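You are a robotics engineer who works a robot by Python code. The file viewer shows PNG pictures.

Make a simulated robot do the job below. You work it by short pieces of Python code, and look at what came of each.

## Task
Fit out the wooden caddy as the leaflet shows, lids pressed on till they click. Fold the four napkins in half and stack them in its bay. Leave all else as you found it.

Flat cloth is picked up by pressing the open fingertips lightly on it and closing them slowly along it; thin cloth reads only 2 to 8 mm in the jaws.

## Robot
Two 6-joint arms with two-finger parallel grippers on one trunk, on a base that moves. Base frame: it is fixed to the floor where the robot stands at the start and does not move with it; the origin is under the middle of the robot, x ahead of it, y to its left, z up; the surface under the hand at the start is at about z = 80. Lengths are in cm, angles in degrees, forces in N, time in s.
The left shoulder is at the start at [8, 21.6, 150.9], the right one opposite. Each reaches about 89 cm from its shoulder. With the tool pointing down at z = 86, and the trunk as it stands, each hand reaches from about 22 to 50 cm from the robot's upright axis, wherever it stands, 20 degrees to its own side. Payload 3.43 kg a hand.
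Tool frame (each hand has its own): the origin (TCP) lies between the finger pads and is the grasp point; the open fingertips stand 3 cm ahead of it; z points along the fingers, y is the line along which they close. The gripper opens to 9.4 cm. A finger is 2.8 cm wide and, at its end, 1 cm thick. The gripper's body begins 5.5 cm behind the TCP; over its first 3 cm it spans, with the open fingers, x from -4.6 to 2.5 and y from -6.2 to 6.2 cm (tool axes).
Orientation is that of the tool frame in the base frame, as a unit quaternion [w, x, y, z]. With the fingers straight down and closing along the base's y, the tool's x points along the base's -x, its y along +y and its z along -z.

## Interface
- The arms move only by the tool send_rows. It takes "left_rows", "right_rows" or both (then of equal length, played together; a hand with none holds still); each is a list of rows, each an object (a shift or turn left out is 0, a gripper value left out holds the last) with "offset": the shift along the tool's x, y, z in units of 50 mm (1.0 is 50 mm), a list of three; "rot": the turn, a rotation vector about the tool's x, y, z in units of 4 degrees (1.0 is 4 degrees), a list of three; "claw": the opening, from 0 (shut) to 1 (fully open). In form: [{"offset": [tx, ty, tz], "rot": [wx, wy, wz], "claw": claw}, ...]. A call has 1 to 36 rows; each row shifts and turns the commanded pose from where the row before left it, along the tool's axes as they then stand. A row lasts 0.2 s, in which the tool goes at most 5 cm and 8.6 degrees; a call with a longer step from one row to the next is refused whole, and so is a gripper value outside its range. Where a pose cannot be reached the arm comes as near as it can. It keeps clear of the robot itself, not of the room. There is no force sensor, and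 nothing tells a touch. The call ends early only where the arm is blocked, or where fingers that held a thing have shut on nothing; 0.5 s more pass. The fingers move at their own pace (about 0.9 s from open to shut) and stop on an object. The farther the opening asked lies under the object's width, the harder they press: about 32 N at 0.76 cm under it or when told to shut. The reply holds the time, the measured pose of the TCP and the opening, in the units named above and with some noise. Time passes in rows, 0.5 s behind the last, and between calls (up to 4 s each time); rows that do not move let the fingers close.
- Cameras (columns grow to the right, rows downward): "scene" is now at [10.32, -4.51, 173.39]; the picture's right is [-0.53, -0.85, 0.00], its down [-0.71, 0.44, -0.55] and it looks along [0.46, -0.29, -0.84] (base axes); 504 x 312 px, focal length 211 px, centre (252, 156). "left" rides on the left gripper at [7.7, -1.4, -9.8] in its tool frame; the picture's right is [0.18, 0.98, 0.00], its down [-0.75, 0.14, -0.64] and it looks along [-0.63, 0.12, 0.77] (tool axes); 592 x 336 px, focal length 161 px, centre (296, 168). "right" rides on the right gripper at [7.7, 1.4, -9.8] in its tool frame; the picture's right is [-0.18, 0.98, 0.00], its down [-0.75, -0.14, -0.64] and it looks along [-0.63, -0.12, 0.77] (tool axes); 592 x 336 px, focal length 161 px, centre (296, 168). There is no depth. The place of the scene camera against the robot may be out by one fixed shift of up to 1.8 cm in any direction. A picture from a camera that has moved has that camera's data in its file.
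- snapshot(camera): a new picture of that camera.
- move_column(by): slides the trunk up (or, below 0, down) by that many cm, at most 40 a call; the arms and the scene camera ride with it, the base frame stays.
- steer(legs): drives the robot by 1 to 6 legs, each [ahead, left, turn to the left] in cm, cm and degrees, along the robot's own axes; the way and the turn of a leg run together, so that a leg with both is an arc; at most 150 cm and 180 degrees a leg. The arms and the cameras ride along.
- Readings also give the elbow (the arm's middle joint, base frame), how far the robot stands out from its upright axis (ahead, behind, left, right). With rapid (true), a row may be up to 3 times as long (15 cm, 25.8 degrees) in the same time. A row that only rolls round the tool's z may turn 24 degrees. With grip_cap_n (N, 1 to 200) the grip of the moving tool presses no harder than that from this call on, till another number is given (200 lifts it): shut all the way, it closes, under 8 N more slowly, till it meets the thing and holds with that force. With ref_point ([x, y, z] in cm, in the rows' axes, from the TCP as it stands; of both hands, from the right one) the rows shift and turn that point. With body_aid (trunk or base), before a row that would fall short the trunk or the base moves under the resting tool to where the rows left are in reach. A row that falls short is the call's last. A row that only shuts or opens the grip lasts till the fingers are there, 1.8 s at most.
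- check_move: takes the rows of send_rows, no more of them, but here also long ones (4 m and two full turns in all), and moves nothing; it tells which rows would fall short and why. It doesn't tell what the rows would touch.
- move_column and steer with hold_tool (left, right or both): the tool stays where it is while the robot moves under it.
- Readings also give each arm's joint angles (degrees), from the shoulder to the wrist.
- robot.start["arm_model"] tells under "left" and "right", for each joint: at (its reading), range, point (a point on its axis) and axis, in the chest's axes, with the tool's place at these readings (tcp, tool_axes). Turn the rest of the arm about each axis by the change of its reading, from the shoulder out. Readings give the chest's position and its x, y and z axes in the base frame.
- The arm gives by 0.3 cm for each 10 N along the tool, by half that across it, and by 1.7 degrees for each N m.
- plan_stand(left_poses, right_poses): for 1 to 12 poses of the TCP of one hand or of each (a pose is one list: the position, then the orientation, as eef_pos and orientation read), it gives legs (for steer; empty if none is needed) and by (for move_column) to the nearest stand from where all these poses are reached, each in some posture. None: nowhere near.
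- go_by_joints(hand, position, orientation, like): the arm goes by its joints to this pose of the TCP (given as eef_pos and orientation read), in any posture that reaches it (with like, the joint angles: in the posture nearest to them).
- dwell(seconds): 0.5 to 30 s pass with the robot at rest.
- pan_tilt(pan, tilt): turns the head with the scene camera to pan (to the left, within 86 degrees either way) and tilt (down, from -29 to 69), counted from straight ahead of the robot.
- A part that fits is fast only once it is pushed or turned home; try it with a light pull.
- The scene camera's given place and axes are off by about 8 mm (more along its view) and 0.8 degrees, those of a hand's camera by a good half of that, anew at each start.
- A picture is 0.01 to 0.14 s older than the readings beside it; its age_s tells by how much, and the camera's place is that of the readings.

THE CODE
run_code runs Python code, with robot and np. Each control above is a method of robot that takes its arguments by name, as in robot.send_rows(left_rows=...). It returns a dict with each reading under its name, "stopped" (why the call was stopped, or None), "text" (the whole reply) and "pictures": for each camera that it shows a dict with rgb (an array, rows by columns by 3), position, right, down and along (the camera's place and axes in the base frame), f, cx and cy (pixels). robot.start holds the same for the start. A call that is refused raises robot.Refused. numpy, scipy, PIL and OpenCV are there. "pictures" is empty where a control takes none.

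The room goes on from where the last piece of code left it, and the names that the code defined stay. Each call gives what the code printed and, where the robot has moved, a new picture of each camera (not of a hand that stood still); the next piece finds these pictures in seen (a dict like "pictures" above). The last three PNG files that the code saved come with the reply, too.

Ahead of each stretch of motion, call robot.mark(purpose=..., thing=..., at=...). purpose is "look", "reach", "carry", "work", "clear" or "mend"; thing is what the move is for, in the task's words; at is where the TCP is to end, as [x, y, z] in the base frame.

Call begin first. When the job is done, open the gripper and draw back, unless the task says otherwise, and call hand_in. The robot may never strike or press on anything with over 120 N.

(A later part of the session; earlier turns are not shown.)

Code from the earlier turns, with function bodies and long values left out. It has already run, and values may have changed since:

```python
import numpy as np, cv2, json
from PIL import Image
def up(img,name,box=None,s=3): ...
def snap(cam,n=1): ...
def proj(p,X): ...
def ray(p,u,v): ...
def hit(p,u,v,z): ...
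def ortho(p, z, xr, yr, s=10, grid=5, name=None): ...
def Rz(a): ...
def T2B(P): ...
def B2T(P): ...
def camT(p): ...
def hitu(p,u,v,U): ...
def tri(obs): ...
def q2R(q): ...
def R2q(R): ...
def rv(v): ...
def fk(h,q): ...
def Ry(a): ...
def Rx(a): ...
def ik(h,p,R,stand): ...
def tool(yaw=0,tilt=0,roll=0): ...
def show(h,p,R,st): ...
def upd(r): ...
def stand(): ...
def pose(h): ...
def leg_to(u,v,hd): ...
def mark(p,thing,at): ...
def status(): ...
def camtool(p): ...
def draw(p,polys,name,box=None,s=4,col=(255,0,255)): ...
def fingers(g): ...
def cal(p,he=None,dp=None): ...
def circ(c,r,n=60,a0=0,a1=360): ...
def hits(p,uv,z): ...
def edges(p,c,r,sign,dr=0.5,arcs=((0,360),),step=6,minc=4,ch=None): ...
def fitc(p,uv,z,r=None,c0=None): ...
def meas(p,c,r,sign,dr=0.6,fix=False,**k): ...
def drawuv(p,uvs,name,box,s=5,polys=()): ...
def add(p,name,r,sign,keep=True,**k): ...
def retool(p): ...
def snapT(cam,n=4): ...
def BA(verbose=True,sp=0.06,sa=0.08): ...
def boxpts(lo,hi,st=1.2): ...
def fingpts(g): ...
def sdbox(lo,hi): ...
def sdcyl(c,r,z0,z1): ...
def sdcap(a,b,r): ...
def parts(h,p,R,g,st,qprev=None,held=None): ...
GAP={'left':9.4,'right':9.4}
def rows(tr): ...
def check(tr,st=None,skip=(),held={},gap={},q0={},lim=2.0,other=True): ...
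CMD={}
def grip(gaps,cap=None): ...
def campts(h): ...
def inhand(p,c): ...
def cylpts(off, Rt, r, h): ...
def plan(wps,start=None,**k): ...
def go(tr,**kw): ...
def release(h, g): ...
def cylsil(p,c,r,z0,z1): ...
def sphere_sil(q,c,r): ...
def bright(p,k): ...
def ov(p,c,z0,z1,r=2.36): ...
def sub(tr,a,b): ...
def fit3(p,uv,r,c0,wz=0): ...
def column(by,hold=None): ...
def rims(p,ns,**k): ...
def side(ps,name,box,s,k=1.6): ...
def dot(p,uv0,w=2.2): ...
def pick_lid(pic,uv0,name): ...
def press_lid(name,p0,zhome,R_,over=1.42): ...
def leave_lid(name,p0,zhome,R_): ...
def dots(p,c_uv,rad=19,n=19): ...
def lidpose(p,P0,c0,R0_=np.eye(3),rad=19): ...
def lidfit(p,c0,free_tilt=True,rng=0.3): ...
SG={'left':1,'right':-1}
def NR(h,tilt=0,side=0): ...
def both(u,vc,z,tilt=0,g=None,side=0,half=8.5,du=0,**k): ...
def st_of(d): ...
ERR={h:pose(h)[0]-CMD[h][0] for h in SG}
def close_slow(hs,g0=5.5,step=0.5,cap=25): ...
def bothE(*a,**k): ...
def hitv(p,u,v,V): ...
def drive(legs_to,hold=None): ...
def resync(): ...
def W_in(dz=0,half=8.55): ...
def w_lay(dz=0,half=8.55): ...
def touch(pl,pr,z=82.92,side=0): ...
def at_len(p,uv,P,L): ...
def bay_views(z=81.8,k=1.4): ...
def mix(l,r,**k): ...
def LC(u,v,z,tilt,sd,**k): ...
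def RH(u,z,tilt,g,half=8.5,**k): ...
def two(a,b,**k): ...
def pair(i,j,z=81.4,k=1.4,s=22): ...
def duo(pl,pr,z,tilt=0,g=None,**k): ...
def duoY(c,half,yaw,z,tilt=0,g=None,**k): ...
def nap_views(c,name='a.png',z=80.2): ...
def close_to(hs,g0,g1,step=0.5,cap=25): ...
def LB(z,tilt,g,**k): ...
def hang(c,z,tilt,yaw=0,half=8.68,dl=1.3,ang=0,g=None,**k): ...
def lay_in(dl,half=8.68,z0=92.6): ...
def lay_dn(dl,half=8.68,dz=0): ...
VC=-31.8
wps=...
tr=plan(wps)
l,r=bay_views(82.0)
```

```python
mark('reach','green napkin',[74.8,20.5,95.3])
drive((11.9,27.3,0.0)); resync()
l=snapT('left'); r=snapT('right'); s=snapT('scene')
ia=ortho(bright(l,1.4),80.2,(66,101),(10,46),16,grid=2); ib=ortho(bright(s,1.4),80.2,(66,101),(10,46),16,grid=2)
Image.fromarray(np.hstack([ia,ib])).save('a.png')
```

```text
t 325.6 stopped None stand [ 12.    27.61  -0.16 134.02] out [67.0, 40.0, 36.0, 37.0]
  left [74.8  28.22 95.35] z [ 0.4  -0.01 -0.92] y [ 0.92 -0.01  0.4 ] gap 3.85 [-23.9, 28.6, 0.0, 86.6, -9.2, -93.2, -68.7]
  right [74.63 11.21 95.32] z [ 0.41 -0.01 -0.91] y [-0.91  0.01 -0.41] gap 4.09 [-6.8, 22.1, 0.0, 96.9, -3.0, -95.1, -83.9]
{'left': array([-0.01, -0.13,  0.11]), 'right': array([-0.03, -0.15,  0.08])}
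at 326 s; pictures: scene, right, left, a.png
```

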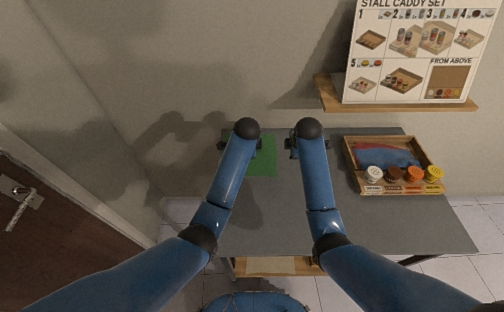

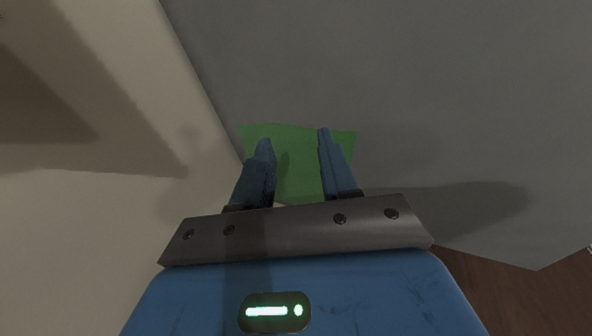

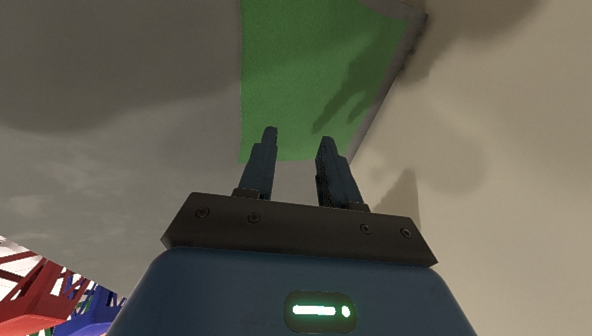

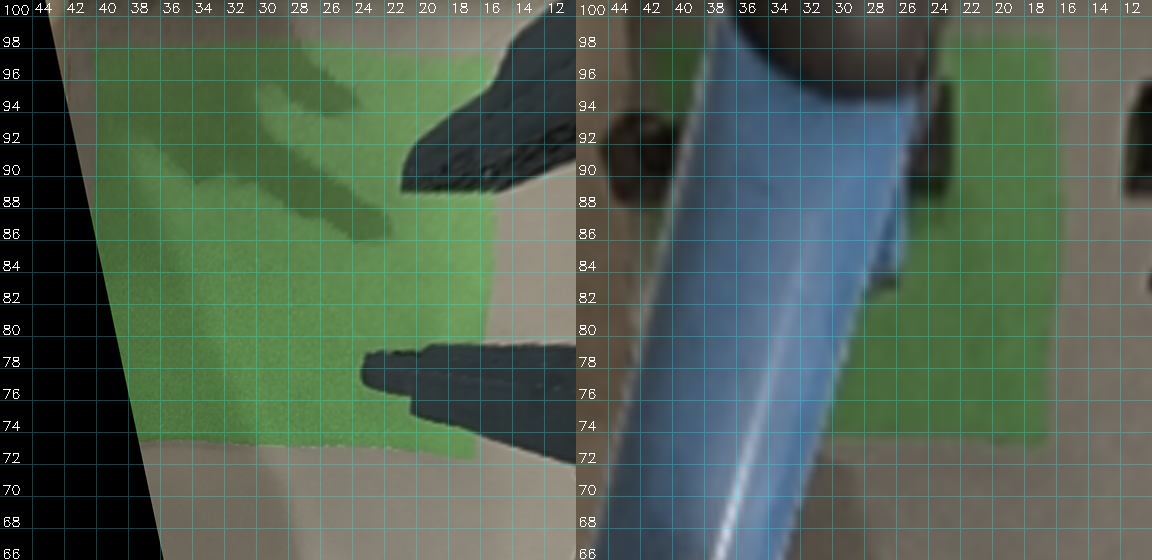

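```python
PL=np.array([77.4,37.0]); PR=np.array([76.8,20.0])
wps=[duo(PL+[-0.3,-2.5],PR+[-0.5,-2.5],87.5,13,4.4),duo(PL,PR,82.8,2,4.4),duo(PL,PR,80.8,0,4.4,v=1.0,n=2)]
tr=plan(wps); check(tr)
DL=np.array([-11.6,-0.6]); DR=np.array([-10.6,-0.6])
tr2=plan(wps+[duo(PL,PR,80.0),duo(PL+DL,PR+DR,80.0,v=1.6)]); check(tr2)
mark('reach','green napkin',[77.1,28.5,83.1]); go(tr)
g=touch(PL,PR,z=82.97)
```

```text
left rows 8 min margin 21 at 3 [-17.  31.   0.  76.  -4. -94. -74.] max d 65.7 max jump 11 end q [-12.  42.   0.  45.  -0. -87. -78.]
right rows 8 min margin 19 at 2 [-10.  25.   0.  89.  -3. -96. -81.] max d 65.7 max jump 13 end q [-14.  42.   0.  45.  -0. -87. -76.]
  arms apart 7.8 (4, 'body', 'body')
  close: ['l finger-table 0.6@8', 'r finger-table 0.6@8']
left rows 15 min margin 14 at 15 [ -15.   20.    0.   81.    0. -101.  -74.] max d 65.5 max jump 11 end q [ -15.   20.    0.   81.    0. -101.  -74.]
right rows 15 min margin 15 at 15 [ -16.   21.    0.   80.   -0. -100.  -74.] max d 65.5 max jump 13 end q [ -16.   21.    0.   80.   -0. -100.  -74.]
  arms apart 7.8 (11, 'body', 'body')
  close: ['l finger-table -0.2@8', 'r finger-table -0.2@8']
left at [77.4  36.86 83.73] err [-0.   -0.14 -0.07] rot err [-0.   -0.    0.01] gap 4.44
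right at [76.8  19.84 83.76] err [ 0.   -0.16 -0.04] rot err [-0.14 -0.18 -0.09] gap 4.38
t 327.6 trunk 134.02
left at [77.39 36.95 83.15] err [-0.02 -0.19  0.11] rot err [-0.   -0.    0.01] gap 4.34
right at [76.82 19.97 83.17] err [ 0.02 -0.19  0.16] rot err [-0.11 -0.34  0.01] gap 4.38
t 329.1 trunk 134.02
give {'left': array([-0.01, -0.05,  0.18]), 'right': array([ 0.02, -0.03,  0.2 ])}
at 329 s; pictures: scene, right, left
```

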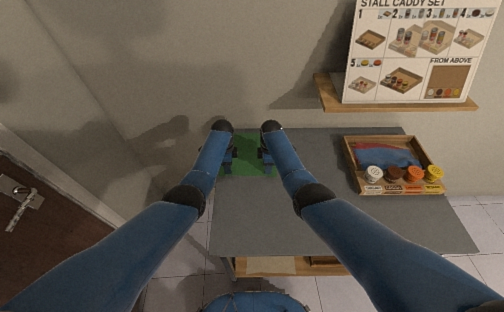

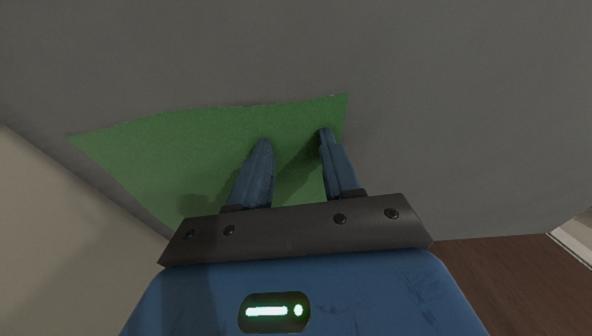

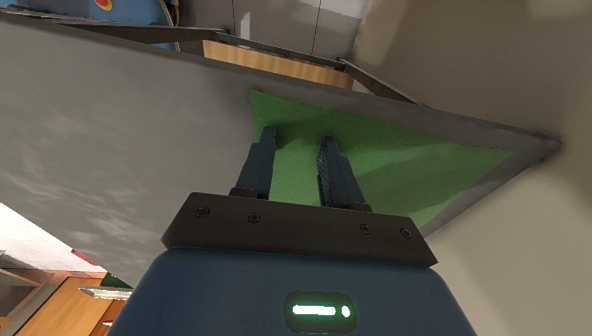

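```python
mark('work','green napkin',[66,27.9,83.1])
tr=plan([duo(PL+DL,PR+DR,79.97,v=1.7)]); go(tr)
l,r=nap_views((75,28))
```

```text
left at [65.79 36.37 83.14] err [-0.01 -0.17  0.1 ] rot err [ 0.02 -0.16  0.01] gap 4.38
right at [66.3  19.43 83.13] err [ 0.11 -0.12  0.12] rot err [-0.11 -0.34 -0.09] gap 4.44
t 331.2 trunk 134.02
at 331 s; pictures: scene, right, left, a.png
```

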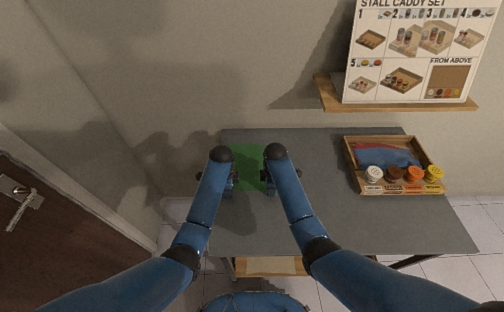

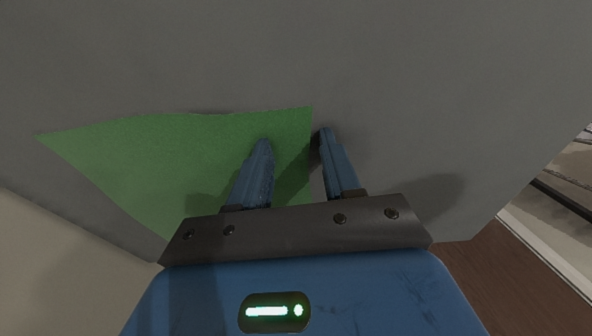

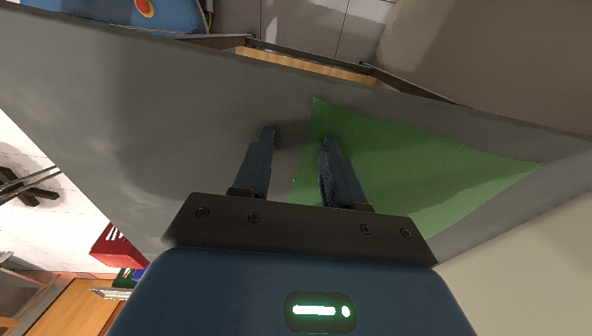

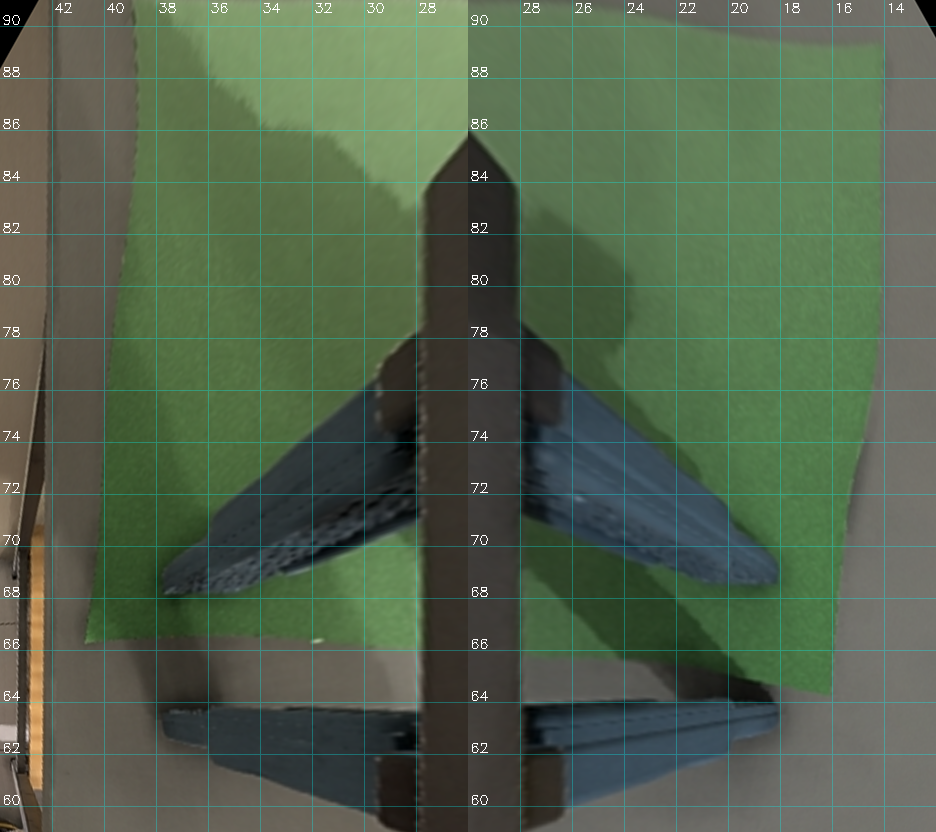

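```python
CG=np.array([77.9,27.4]); YG=-4.6
wps=[duo(PL+DL+[0.1,0],PR+DR+[0.1,0],81.2,0,4.5,n=1),duoY(CG-[2,0],8.5,YG,81.9,0,6.9,v=2.5),duoY(CG,8.5,YG,80.8,0,7.0,n=2),duoY(CG,8.5,YG,79.9,0,7.0,n=2)]
tr=plan(wps); check(tr); mark('reach','green napkin',[77.9,27.4,83.1]); go(tr)
print('give',{h:pose(h)[0]-CMD[h][0]-ERR[h] for h in SG}); l,r=nap_views((77,27.5))
```

```text
left rows 11 min margin 13 at 2 [ -15.   21.    0.   81.    0. -102.  -75.] max d 67.3 max jump 9 end q [-12.  48.   0.  33.   0. -81. -82.]
right rows 11 min margin 13 at 2 [ -16.   22.    0.   79.   -0. -102.  -73.] max d 66.3 max jump 7 end q [-13.  43.   0.  41.  -0. -84. -72.]
  arms apart 7.8 (4, 'body', 'body')
  close: ['r finger-table -0.3@11', 'l finger-table -0.2@11']
left at [78.58 35.9  83.14] err [-0.01 -0.11  0.17] rot err [ 0.09 -0.07  0.09] gap 6.93
right at [77.28 18.96 83.14] err [ 0.07 -0.12  0.2 ] rot err [-0.09  0.07  0.25] gap 6.93
t 334.4 trunk 134.02
give {'left': array([-0.01,  0.03,  0.24]), 'right': array([0.06, 0.04, 0.24])}
at 334 s; pictures: scene, right, left, a.png
```

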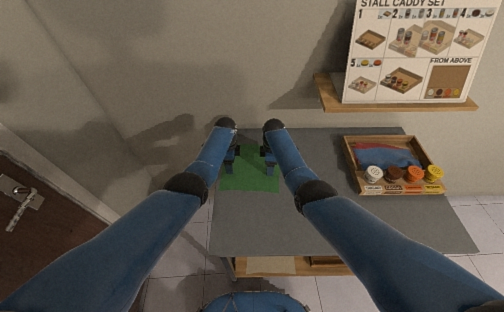

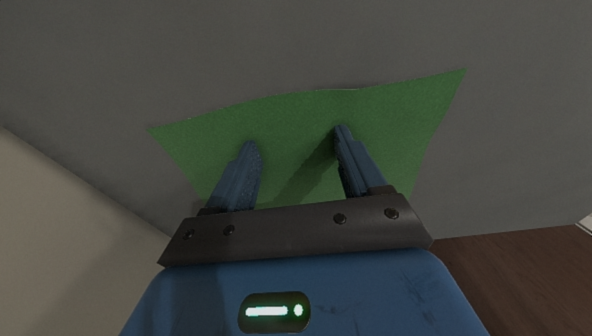

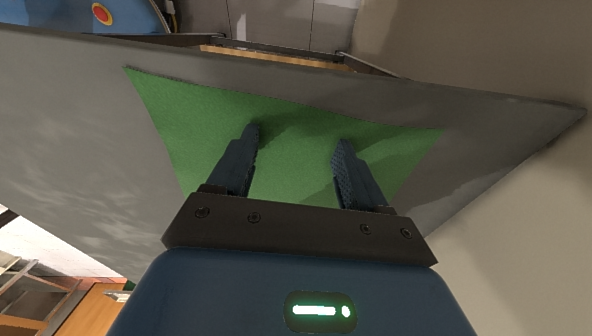

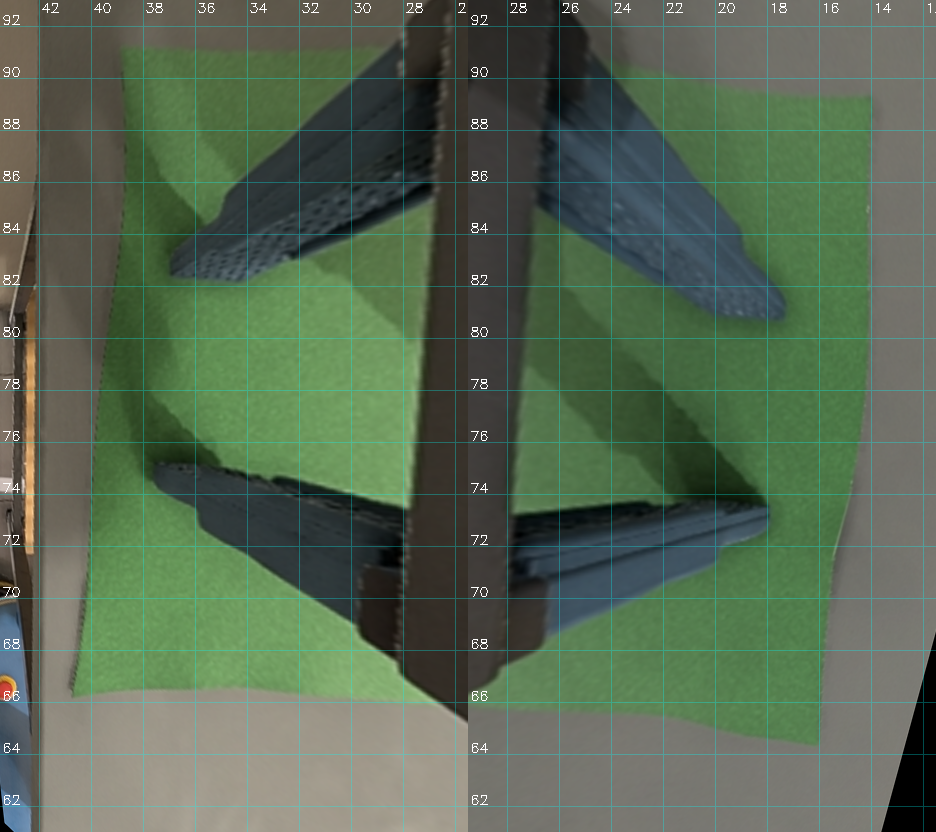

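```python
mark('work','green napkin',[77.9,27.4,83.1])
gr=list(np.arange(6.5,1.9,-0.5))+[2.0,2.0]; gl=[7.0]*6+list(np.arange(6.6,4.5,-0.4))
print(len(gr),len(gl))
n=max(len(gr),len(gl)); gr+=[gr[-1]]*(n-len(gr)); gl+=[gl[-1]]*(n-len(gl))
r=upd(robot.send_rows(left_rows=[{'claw':float(g/9.4)} for g in gl],right_rows=[{'claw':float(g/9.4)} for g in gr],grip_cap_n=25))
GAP['left']=gl[-1]; GAP['right']=gr[-1]; status()
l,r=nap_views((77,27.5)); side([l,r],'b.png',(170,50,430,215),2.65,1.7)
```

```text
12 12
t 340.6 stopped None stand [ 11.9   27.36  -0.16 134.02] out [72.0, 40.0, 36.0, 37.0]
  left [78.51 35.87 83.14] z [ 0.    0.01 -1.  ] y [ 1.   -0.08  0.  ] gap 4.51 [-12.5, 47.3, 0.0, 33.8, -0.3, -81.1, -81.8]
  right [77.2  18.98 83.14] z [-0.  0. -1.] y [-1.    0.08  0.  ] gap 1.89 [-13.1, 43.3, 0.0, 41.6, 0.1, -84.8, -72.6]
at 341 s; pictures: scene, right, left, a.png, b.png
```

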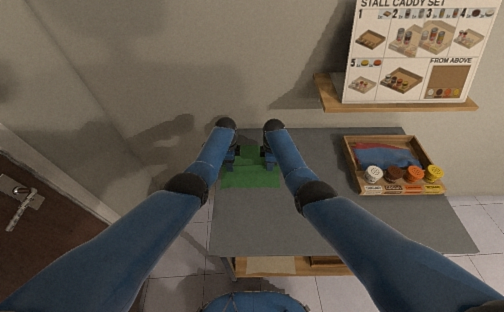

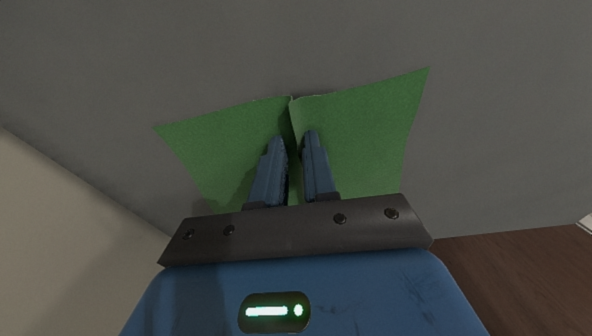

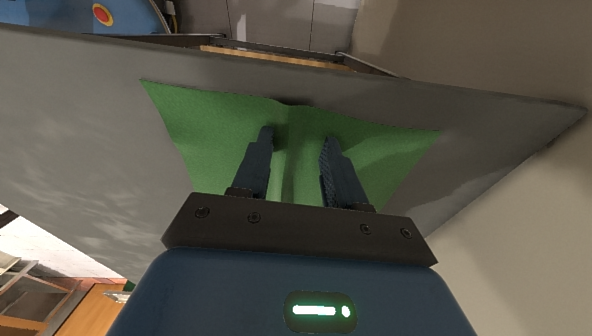

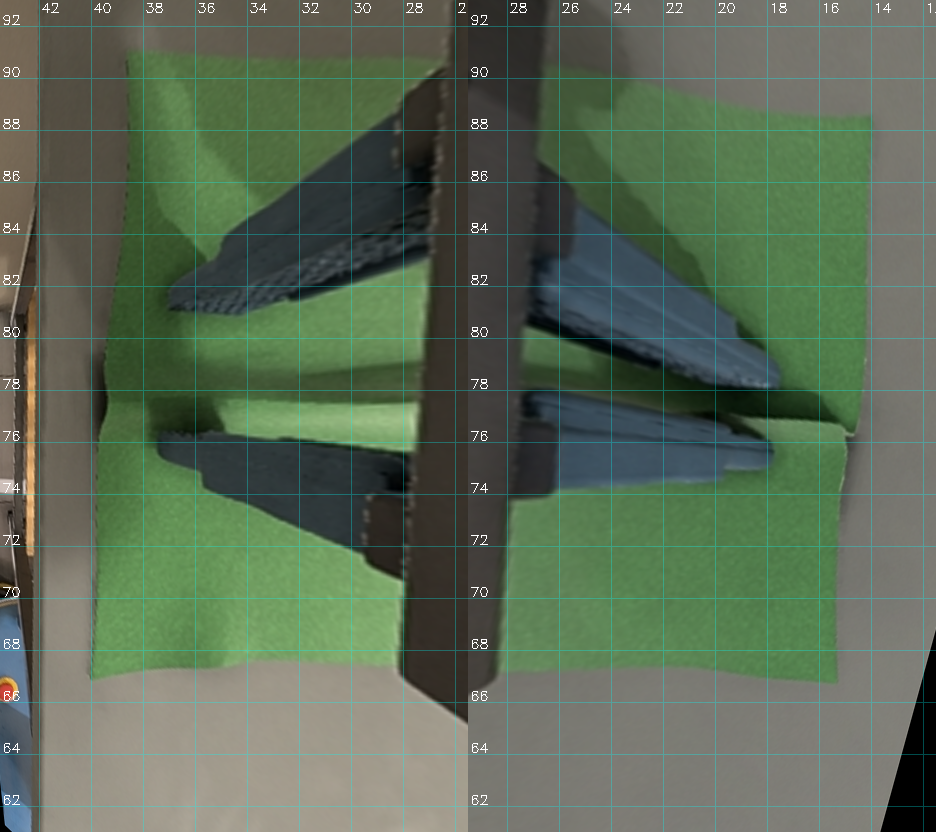

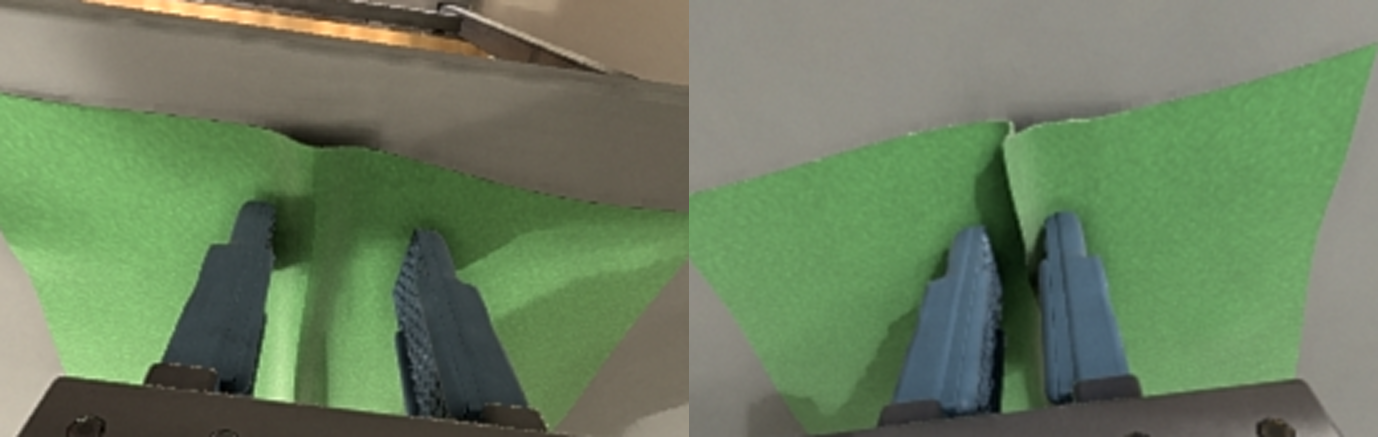

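```python
tr=plan([duoY(CG+[0.1,0],8.5,YG,79.88,-0.8,n=1)]); check(tr)
RW={h:rows(tr[h]) for h in SG}
gl=[4.6]*2+list(np.arange(4.2,2.1,-0.4)); gr=[2.0]*2+[1.6,1.2,0.8,0.4,0,0]
for h,gs in(('left',gl),('right',gr)):
    while len(RW[h])<len(gs): RW[h].append({})
    for x,g in zip(RW[h],gs): x['claw']=float(g/9.4)
r=upd(robot.send_rows(left_rows=RW['left'],right_rows=RW['right'],grip_cap_n=25))
for h in SG: CMD[h]=tr[h][-1][:2]
GAP['left']=gl[-1]; GAP['right']=0; status()
l,r=nap_views((77,27.5)); side([l,r],'b.png',(170,50,430,215),2.65,1.7)
```

```text
left rows 3 min margin 26 at 3 [-12.  50.   0.  28.   0. -79. -82.] max d 67.8 max jump 2 end q [-12.  50.   0.  28.   0. -79. -82.]
right rows 3 min margin 31 at 0 [-13.  44.   0.  40.  -0. -84. -72.] max d 66.8 max jump 1 end q [-13.  45.   0.  38.   0. -83. -72.]
  arms apart 7.8 (3, 'body', 'body')
  close: ['r finger-table -0.3@3', 'l finger-table -0.3@3']
t 343.6 stopped stopped in row 6 (right hand): the held thing left the tool; the commanded pose is now the measured one stand [ 11.95  27.35  -0.16 134.01] out [72.0, 40.0, 36.0, 37.0]
  left [78.96 35.82 83.16] z [-0.01  0.   -1.  ] y [ 1.   -0.08 -0.01] gap 2.94 [-12.4, 50.1, 0.0, 28.4, -0.1, -79.0, -81.8]
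  right [77.4  18.97 83.16] z [-0.01  0.   -1.  ] y [-1.    0.08  0.01] gap 0.38 [-13.0, 44.5, 0.0, 39.4, 0.3, -84.4, -72.7]
at 344 s; pictures: scene, right, left, a.png, b.png
```

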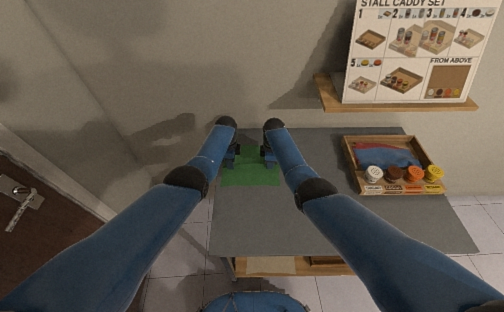

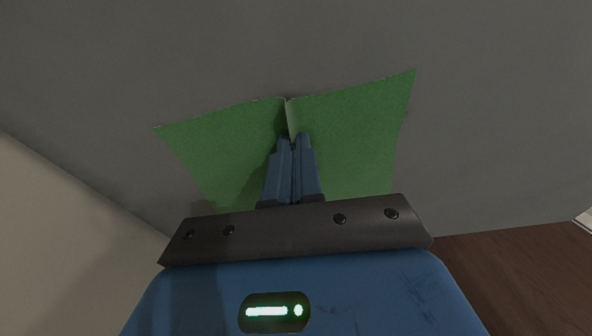

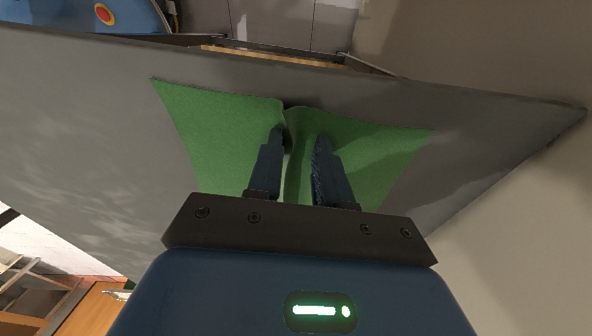

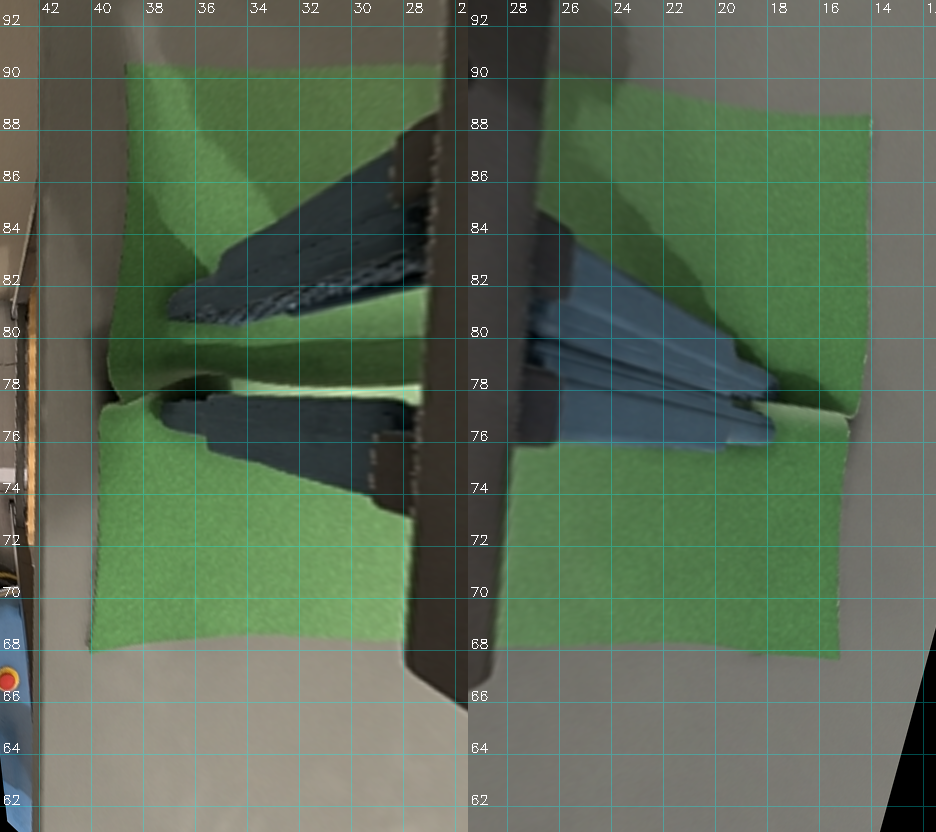

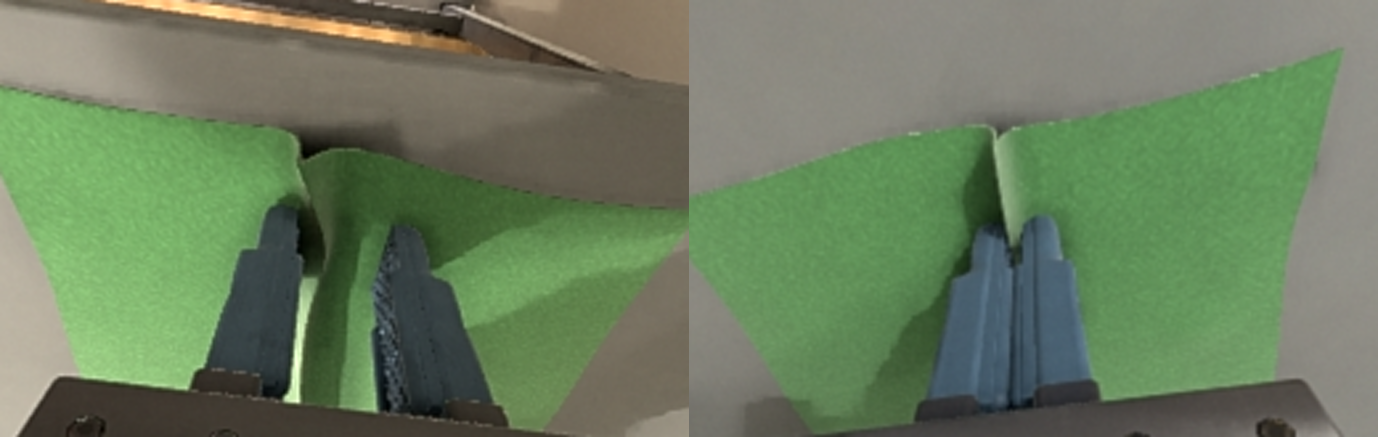

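```python
resync()
w={'n':1}
for h in SG: w[h]=(CMD[h][0]-[0,0,0.24 if h=='left' else 0.12],CMD[h][1])
tr=plan([w]); RW={h:rows(tr[h]) for h in SG}
gl=[2.9]+list(np.arange(2.5,0.05,-0.4))+[0,0,0]; gr=[0.0]*len(gl)
for h,gs in(('left',gl),('right',gr)):
    while len(RW[h])<len(gs): RW[h].append({})
    for x,g in zip(RW[h],gs): x['claw']=float(g/9.4)
r=upd(robot.send_rows(left_rows=RW['left'],right_rows=RW['right'],grip_cap_n=25))
for h in SG: CMD[h]=tr[h][-1][:2]; GAP[h]=0
status()
l,r=nap_views((77,27.5)); side([l,r],'b.png',(170,50,430,215),2.65,1.7)
```

```text
t 351.7 stopped None stand [ 11.79  27.35  -0.16 134.02] out [72.0, 40.0, 36.0, 37.0]
  left [78.82 35.79 83.15] z [-0.01  0.01 -1.  ] y [ 1.   -0.08 -0.02] gap 0.21 [-12.4, 51.2, 0.0, 26.0, -0.1, -78.2, -81.7]
  right [77.37 18.97 83.15] z [-0.01  0.   -1.  ] y [-1.    0.08  0.01] gap 0.17 [-13.0, 44.6, 0.0, 39.0, 0.3, -83.9, -72.7]
at 352 s; pictures: scene, left, a.png, b.png
```

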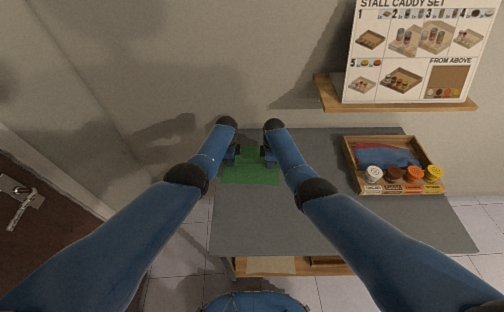

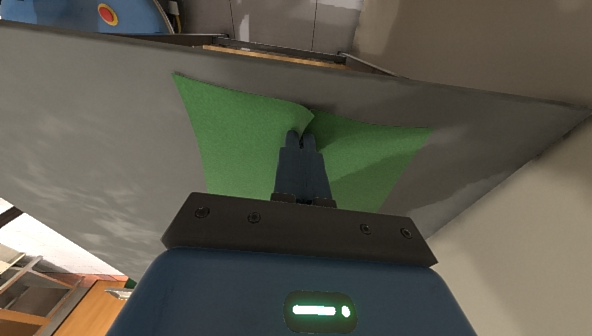

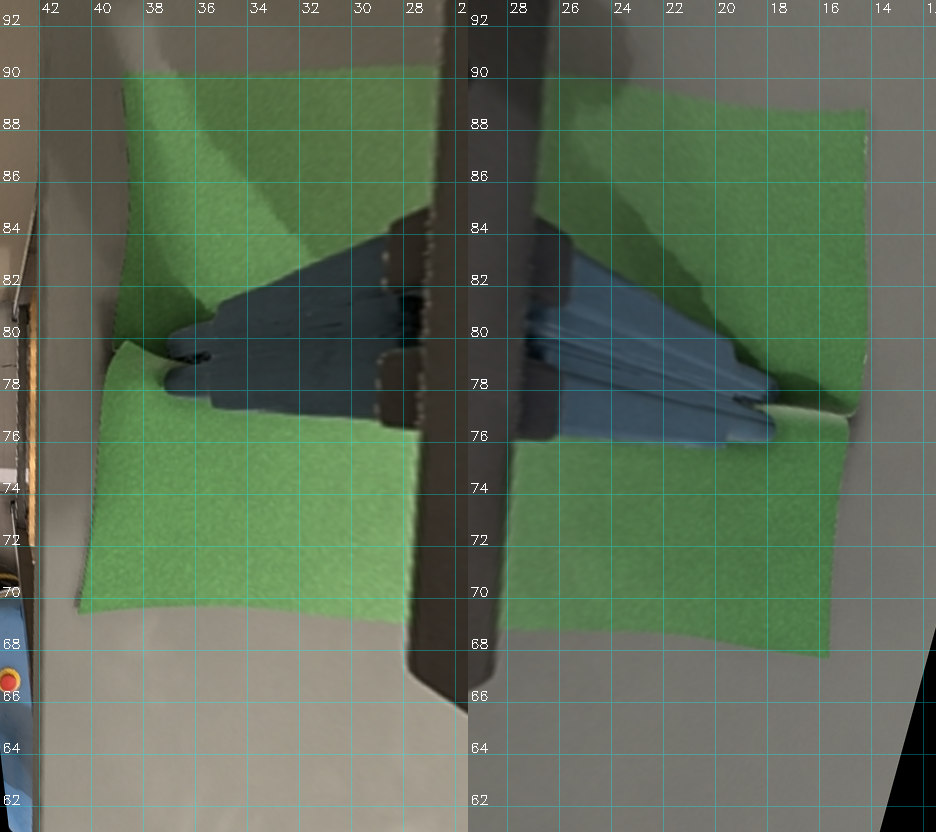

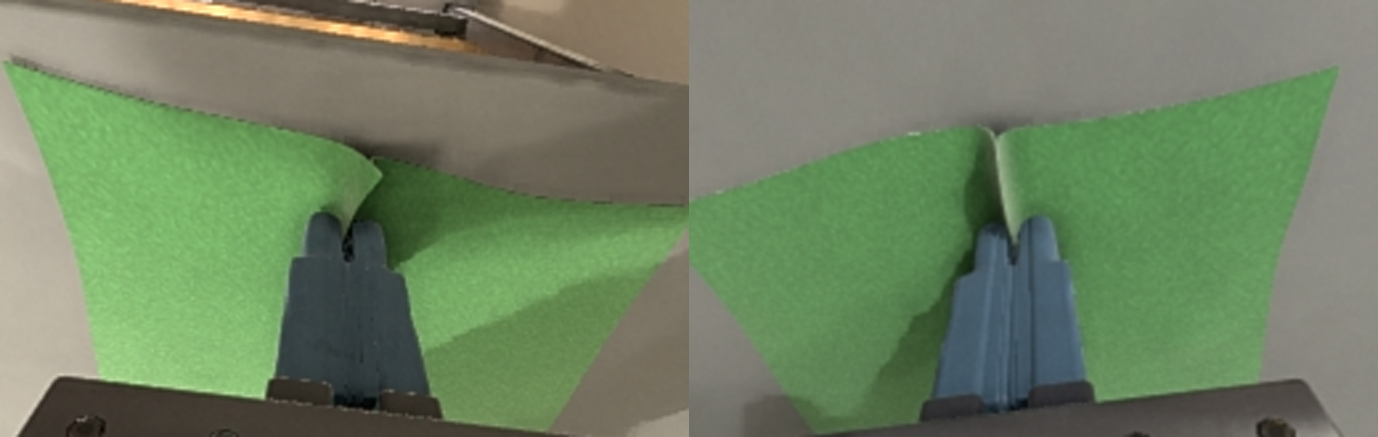

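```python
pl,pr=pose('left')[0],pose('right')[0]; CG2=((pl+pr)/2)[:2]; YG2=-np.degrees(np.arctan2(pl[0]-pr[0],pl[1]-pr[1])); H0=np.linalg.norm(pl-pr)/2; print(CG2,YG2,H0)
HG=H0+0.17
wps=[hang(CG2-[0.2,0],82.2,6,YG2,half=H0+0.02,dl=0,v=1.2),hang(CG2,87,22,YG2*0.7,half=H0+0.1,dl=0,v=1.8),hang(CG2+[0.5,-2],93,42,YG2*0.3,half=HG,dl=0,v=2.0),hang((79.0,21.5),98.2,56,0,half=HG,dl=0,v=2.2)]
tr=plan(wps); check(tr)
dv=-23.6-stand()[1]
check({h:[(tr[h][-1][0]+[0,dv,0],*tr[h][-1][1:])] for h in SG},st=np.array([11.9,-23.6,0,134.02]))
mark('work','green napkin',[76.5,21.5,99.9]); go(tr); status()
l=snapT('left'); r=snapT('right'); side([l,r],'b.png',(170,40,430,215),2.65,1.7)
```

```text
[78.1  27.38] -4.914866327191665 8.439869667240126
left rows 12 min margin 22 at 0 [-12.  52.   0.  24.  -0. -77. -82.] max d 68.0 max jump 12 end q [-25.  17.   0. 100. -23. -65. -65.]
right rows 12 min margin 27 at 3 [-14.  36.   0.  60.  -2. -88. -72.] max d 66.7 max jump 9 end q [-10.  12.   0. 107.  -9. -64. -80.]
  arms apart 7.7 (0, 'body', 'body')
  close: ['l finger-table -0.3@0', 'r finger-table -0.2@0']
Traceback (most recent call last):
  File "code145", line 6, in <module>
    check({h:[(tr[h][-1][0]+[0,dv,0],*tr[h][-1][1:])] for h in SG},st=np.array([11.9,-23.6,0,134.02]))
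    ~~~~~^^^^^^^^^^^^^^^^^^^^^^^^^^^^^^^^^^^^^^^^^^^^^^^^^^^^^^^^^^^^^^^^^^^^^^^^^^^^^^^^^^^^^^^^^^^^^
  File "code14", line 82, in check
    st=st or stand(); best={}; n=len(next(iter(tr.values()))); PP={}
       ^^^^^^^^^^^^^
ValueError: The truth value of an array with more than one element is ambiguous. Use a.any() or a.all()
at 352 s; pictures: none, as the robot has not moved
```

```python
check({h:[(tr[h][-1][0]+[0,dv,0],*tr[h][-1][1:])] for h in SG},st=(11.9,-23.6,0,134.02),lim=3)
mark('work','green napkin',[76.5,21.5,99.9]); go(tr); status()
l=snapT('left'); r=snapT('right'); side([l,r],'b.png',(170,40,430,215),2.65,1.7)
```

```text
left rows 0 min margin 47 at 0 [-25.  17.   0. 100. -23. -65. -65.] max d 49.4 max jump 0 end q [-25.  17.   0. 100. -23. -65. -65.]
right rows 0 min margin 39 at 0 [-10.  11.   0. 108.  -9. -64. -80.] max d 46.2 max jump 0 end q [-10.  11.   0. 108.  -9. -64. -80.]
  arms apart 8.0 (0, 'body', 'body')
  close: []
left at [76.53 30.12 99.83] err [ 0.01  0.01 -0.05] rot err [ 0.09  0.06 -0.17] gap 0.21
right at [76.52 12.91 99.83] err [ 0.01  0.02 -0.05] rot err [-0.09  0.07 -0.16] gap 0.21
t 354.6 trunk 134.02
t 354.6 stopped None stand [ 12.03  27.36  -0.16 134.02] out [68.0, 40.0, 36.0, 37.0]
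  left [76.53 30.12 99.83] z [ 0.83 -0.   -0.56] y [ 0.56 -0.    0.83] gap 0.21 [-25.2, 16.3, 0.0, 100.7, -22.8, -65.5, -65.4]
  right [76.52 12.91 99.83] z [ 0.83 -0.   -0.56] y [-0.56  0.   -0.83] gap 0.21 [-10.5, 11.2, 0.0, 107.8, -9.8, -63.8, -79.8]
at 356 s; pictures: scene, right, left, b.png
```

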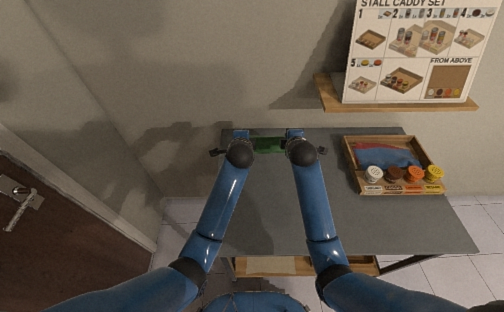

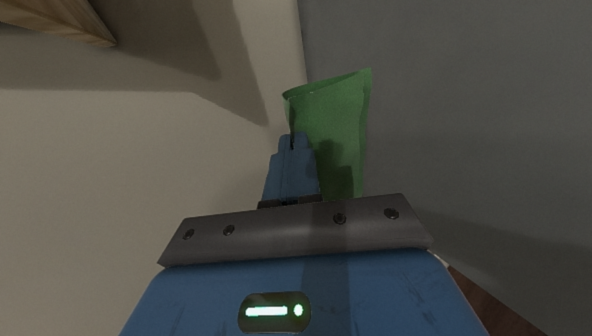

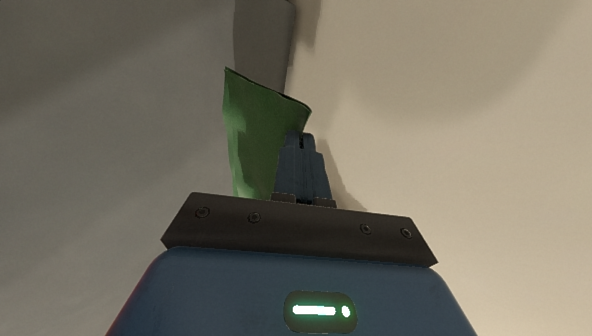

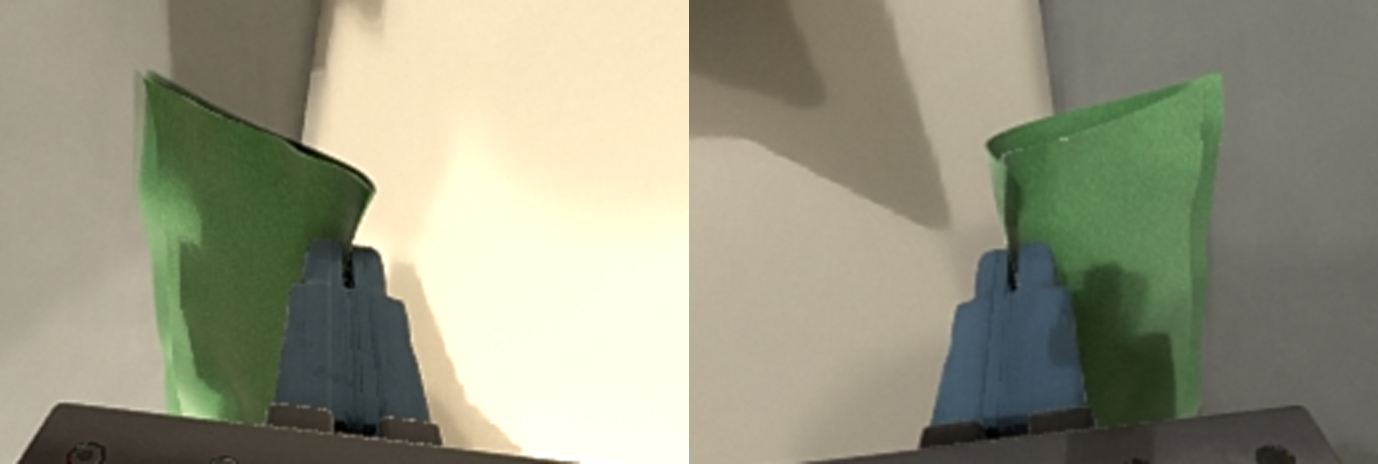

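```python
mark('carry','green napkin',[76.3,-31.8,87.2])
drive((11.8,-23.5,0.0)); resync()
for h in SG: ERR[h]=np.zeros(3)
wi=[hang((83.3,VC+0.6),96.9,58,half=HG,dl=0,v=1.8),hang((87.2,VC),93.7,56,half=HG,dl=0,v=1.3)]
wd=[hang((86.9,VC),92.4,53,half=HG,dl=0,v=0.9),hang((84.1,VC),91.3,45,half=HG,dl=0,v=1.2),hang((81.1,VC),89.1,33,half=HG,dl=0,v=1.3,w=4.5),hang((78.3,VC),86.3,17,half=HG,dl=0,v=1.3,w=4.5),hang((76.7,VC),84.2,8,half=HG,dl=0,v=1.1,w=4.5)]
check(plan(wi+wd)); go(plan(wi))
l=snapT('left'); r=snapT('right'); side([l,r],'b.png',(150,30,430,215),2.45,1.7)
```

```text
t 359.3 stopped None stand [ 11.47 -23.76  -0.6  134.02] out [68.0, 40.0, 35.0, 37.0]
  left [ 76.   -21.38  99.84] z [ 0.83 -0.01 -0.56] y [ 0.56 -0.01  0.83] gap 0.21 [-25.2, 16.3, 0.0, 100.7, -22.8, -65.5, -65.4]
  right [ 75.88 -38.57  99.76] z [ 0.83 -0.01 -0.56] y [-0.56  0.01 -0.83] gap 0.21 [-10.6, 11.2, 0.0, 107.7, -9.8, -63.8, -79.7]
{'left': array([ 0.03,  0.12, -0.04]), 'right': array([ 0.04,  0.15, -0.12])}
left rows 21 min margin 27 at 21 [-21.  39.   0.  56.  -3. -88. -69.] max d 63.5 max jump 4 end q [-21.  39.   0.  56.  -3. -88. -69.]
right rows 21 min margin 23 at 21 [ -6.  32.   0.  68.  -1. -92. -85.] max d 60.6 max jump 5 end q [ -6.  32.   0.  68.  -1. -92. -85.]
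  arms apart 8.0 (0, 'body', 'body')
  close: ['l body-shelf 1.7@5', 'r body-shelf 1.7@5', 'l fore-shelf 1.9@21', 'r fore-shelf 1.9@21']
left at [ 84.79 -22.95  95.37] err [ 0.07  0.24 -0.01] rot err [-0.01 -0.18 -0.26] gap 0.21
right at [ 84.74 -40.17  95.39] err [0.02 0.24 0.01] rot err [0.1  0.25 0.12] gap 0.21
t 362.0 trunk 134.02
at 363 s; pictures: scene, right, left, b.png
```

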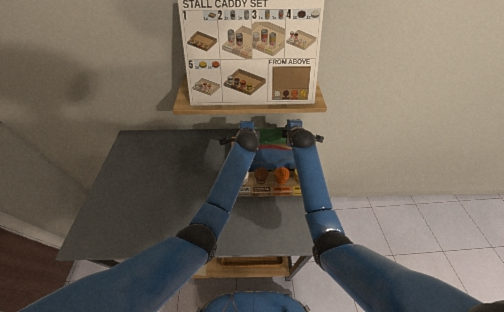

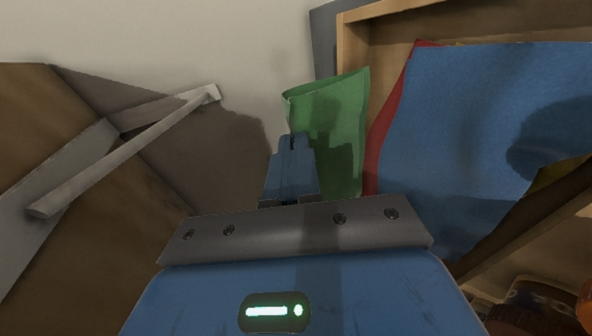

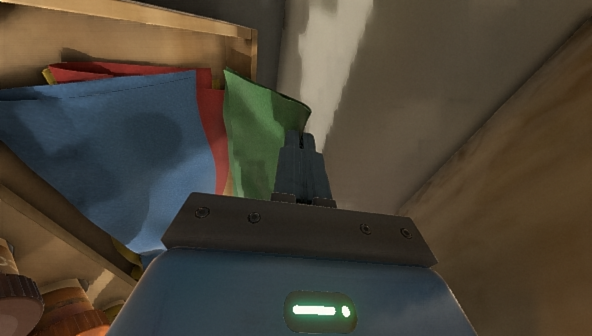

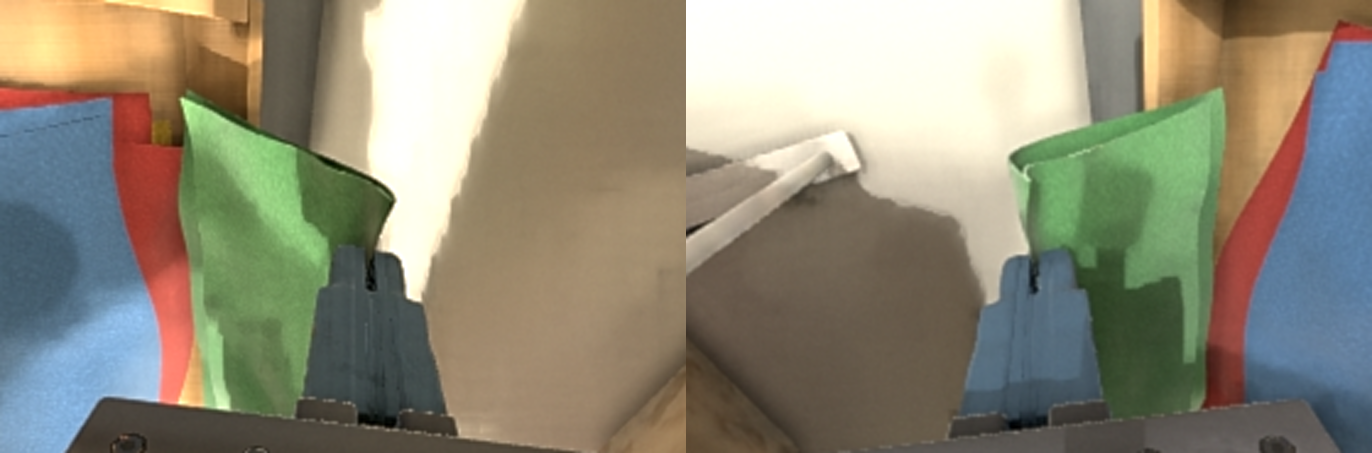

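```python
go(plan(wd)); l,r=bay_views(82.3)
```

```text
left at [ 76.29 -22.95  87.19] err [0.01 0.24 0.02] rot err [-0.21  0.18 -0.22] gap 0.21
right at [ 76.27 -40.14  87.24] err [-0.01  0.26  0.07] rot err [-0.04  0.04 -0.04] gap 0.17
t 366.3 trunk 134.02
at 366 s; pictures: scene, right, left, a.png, b.png
```

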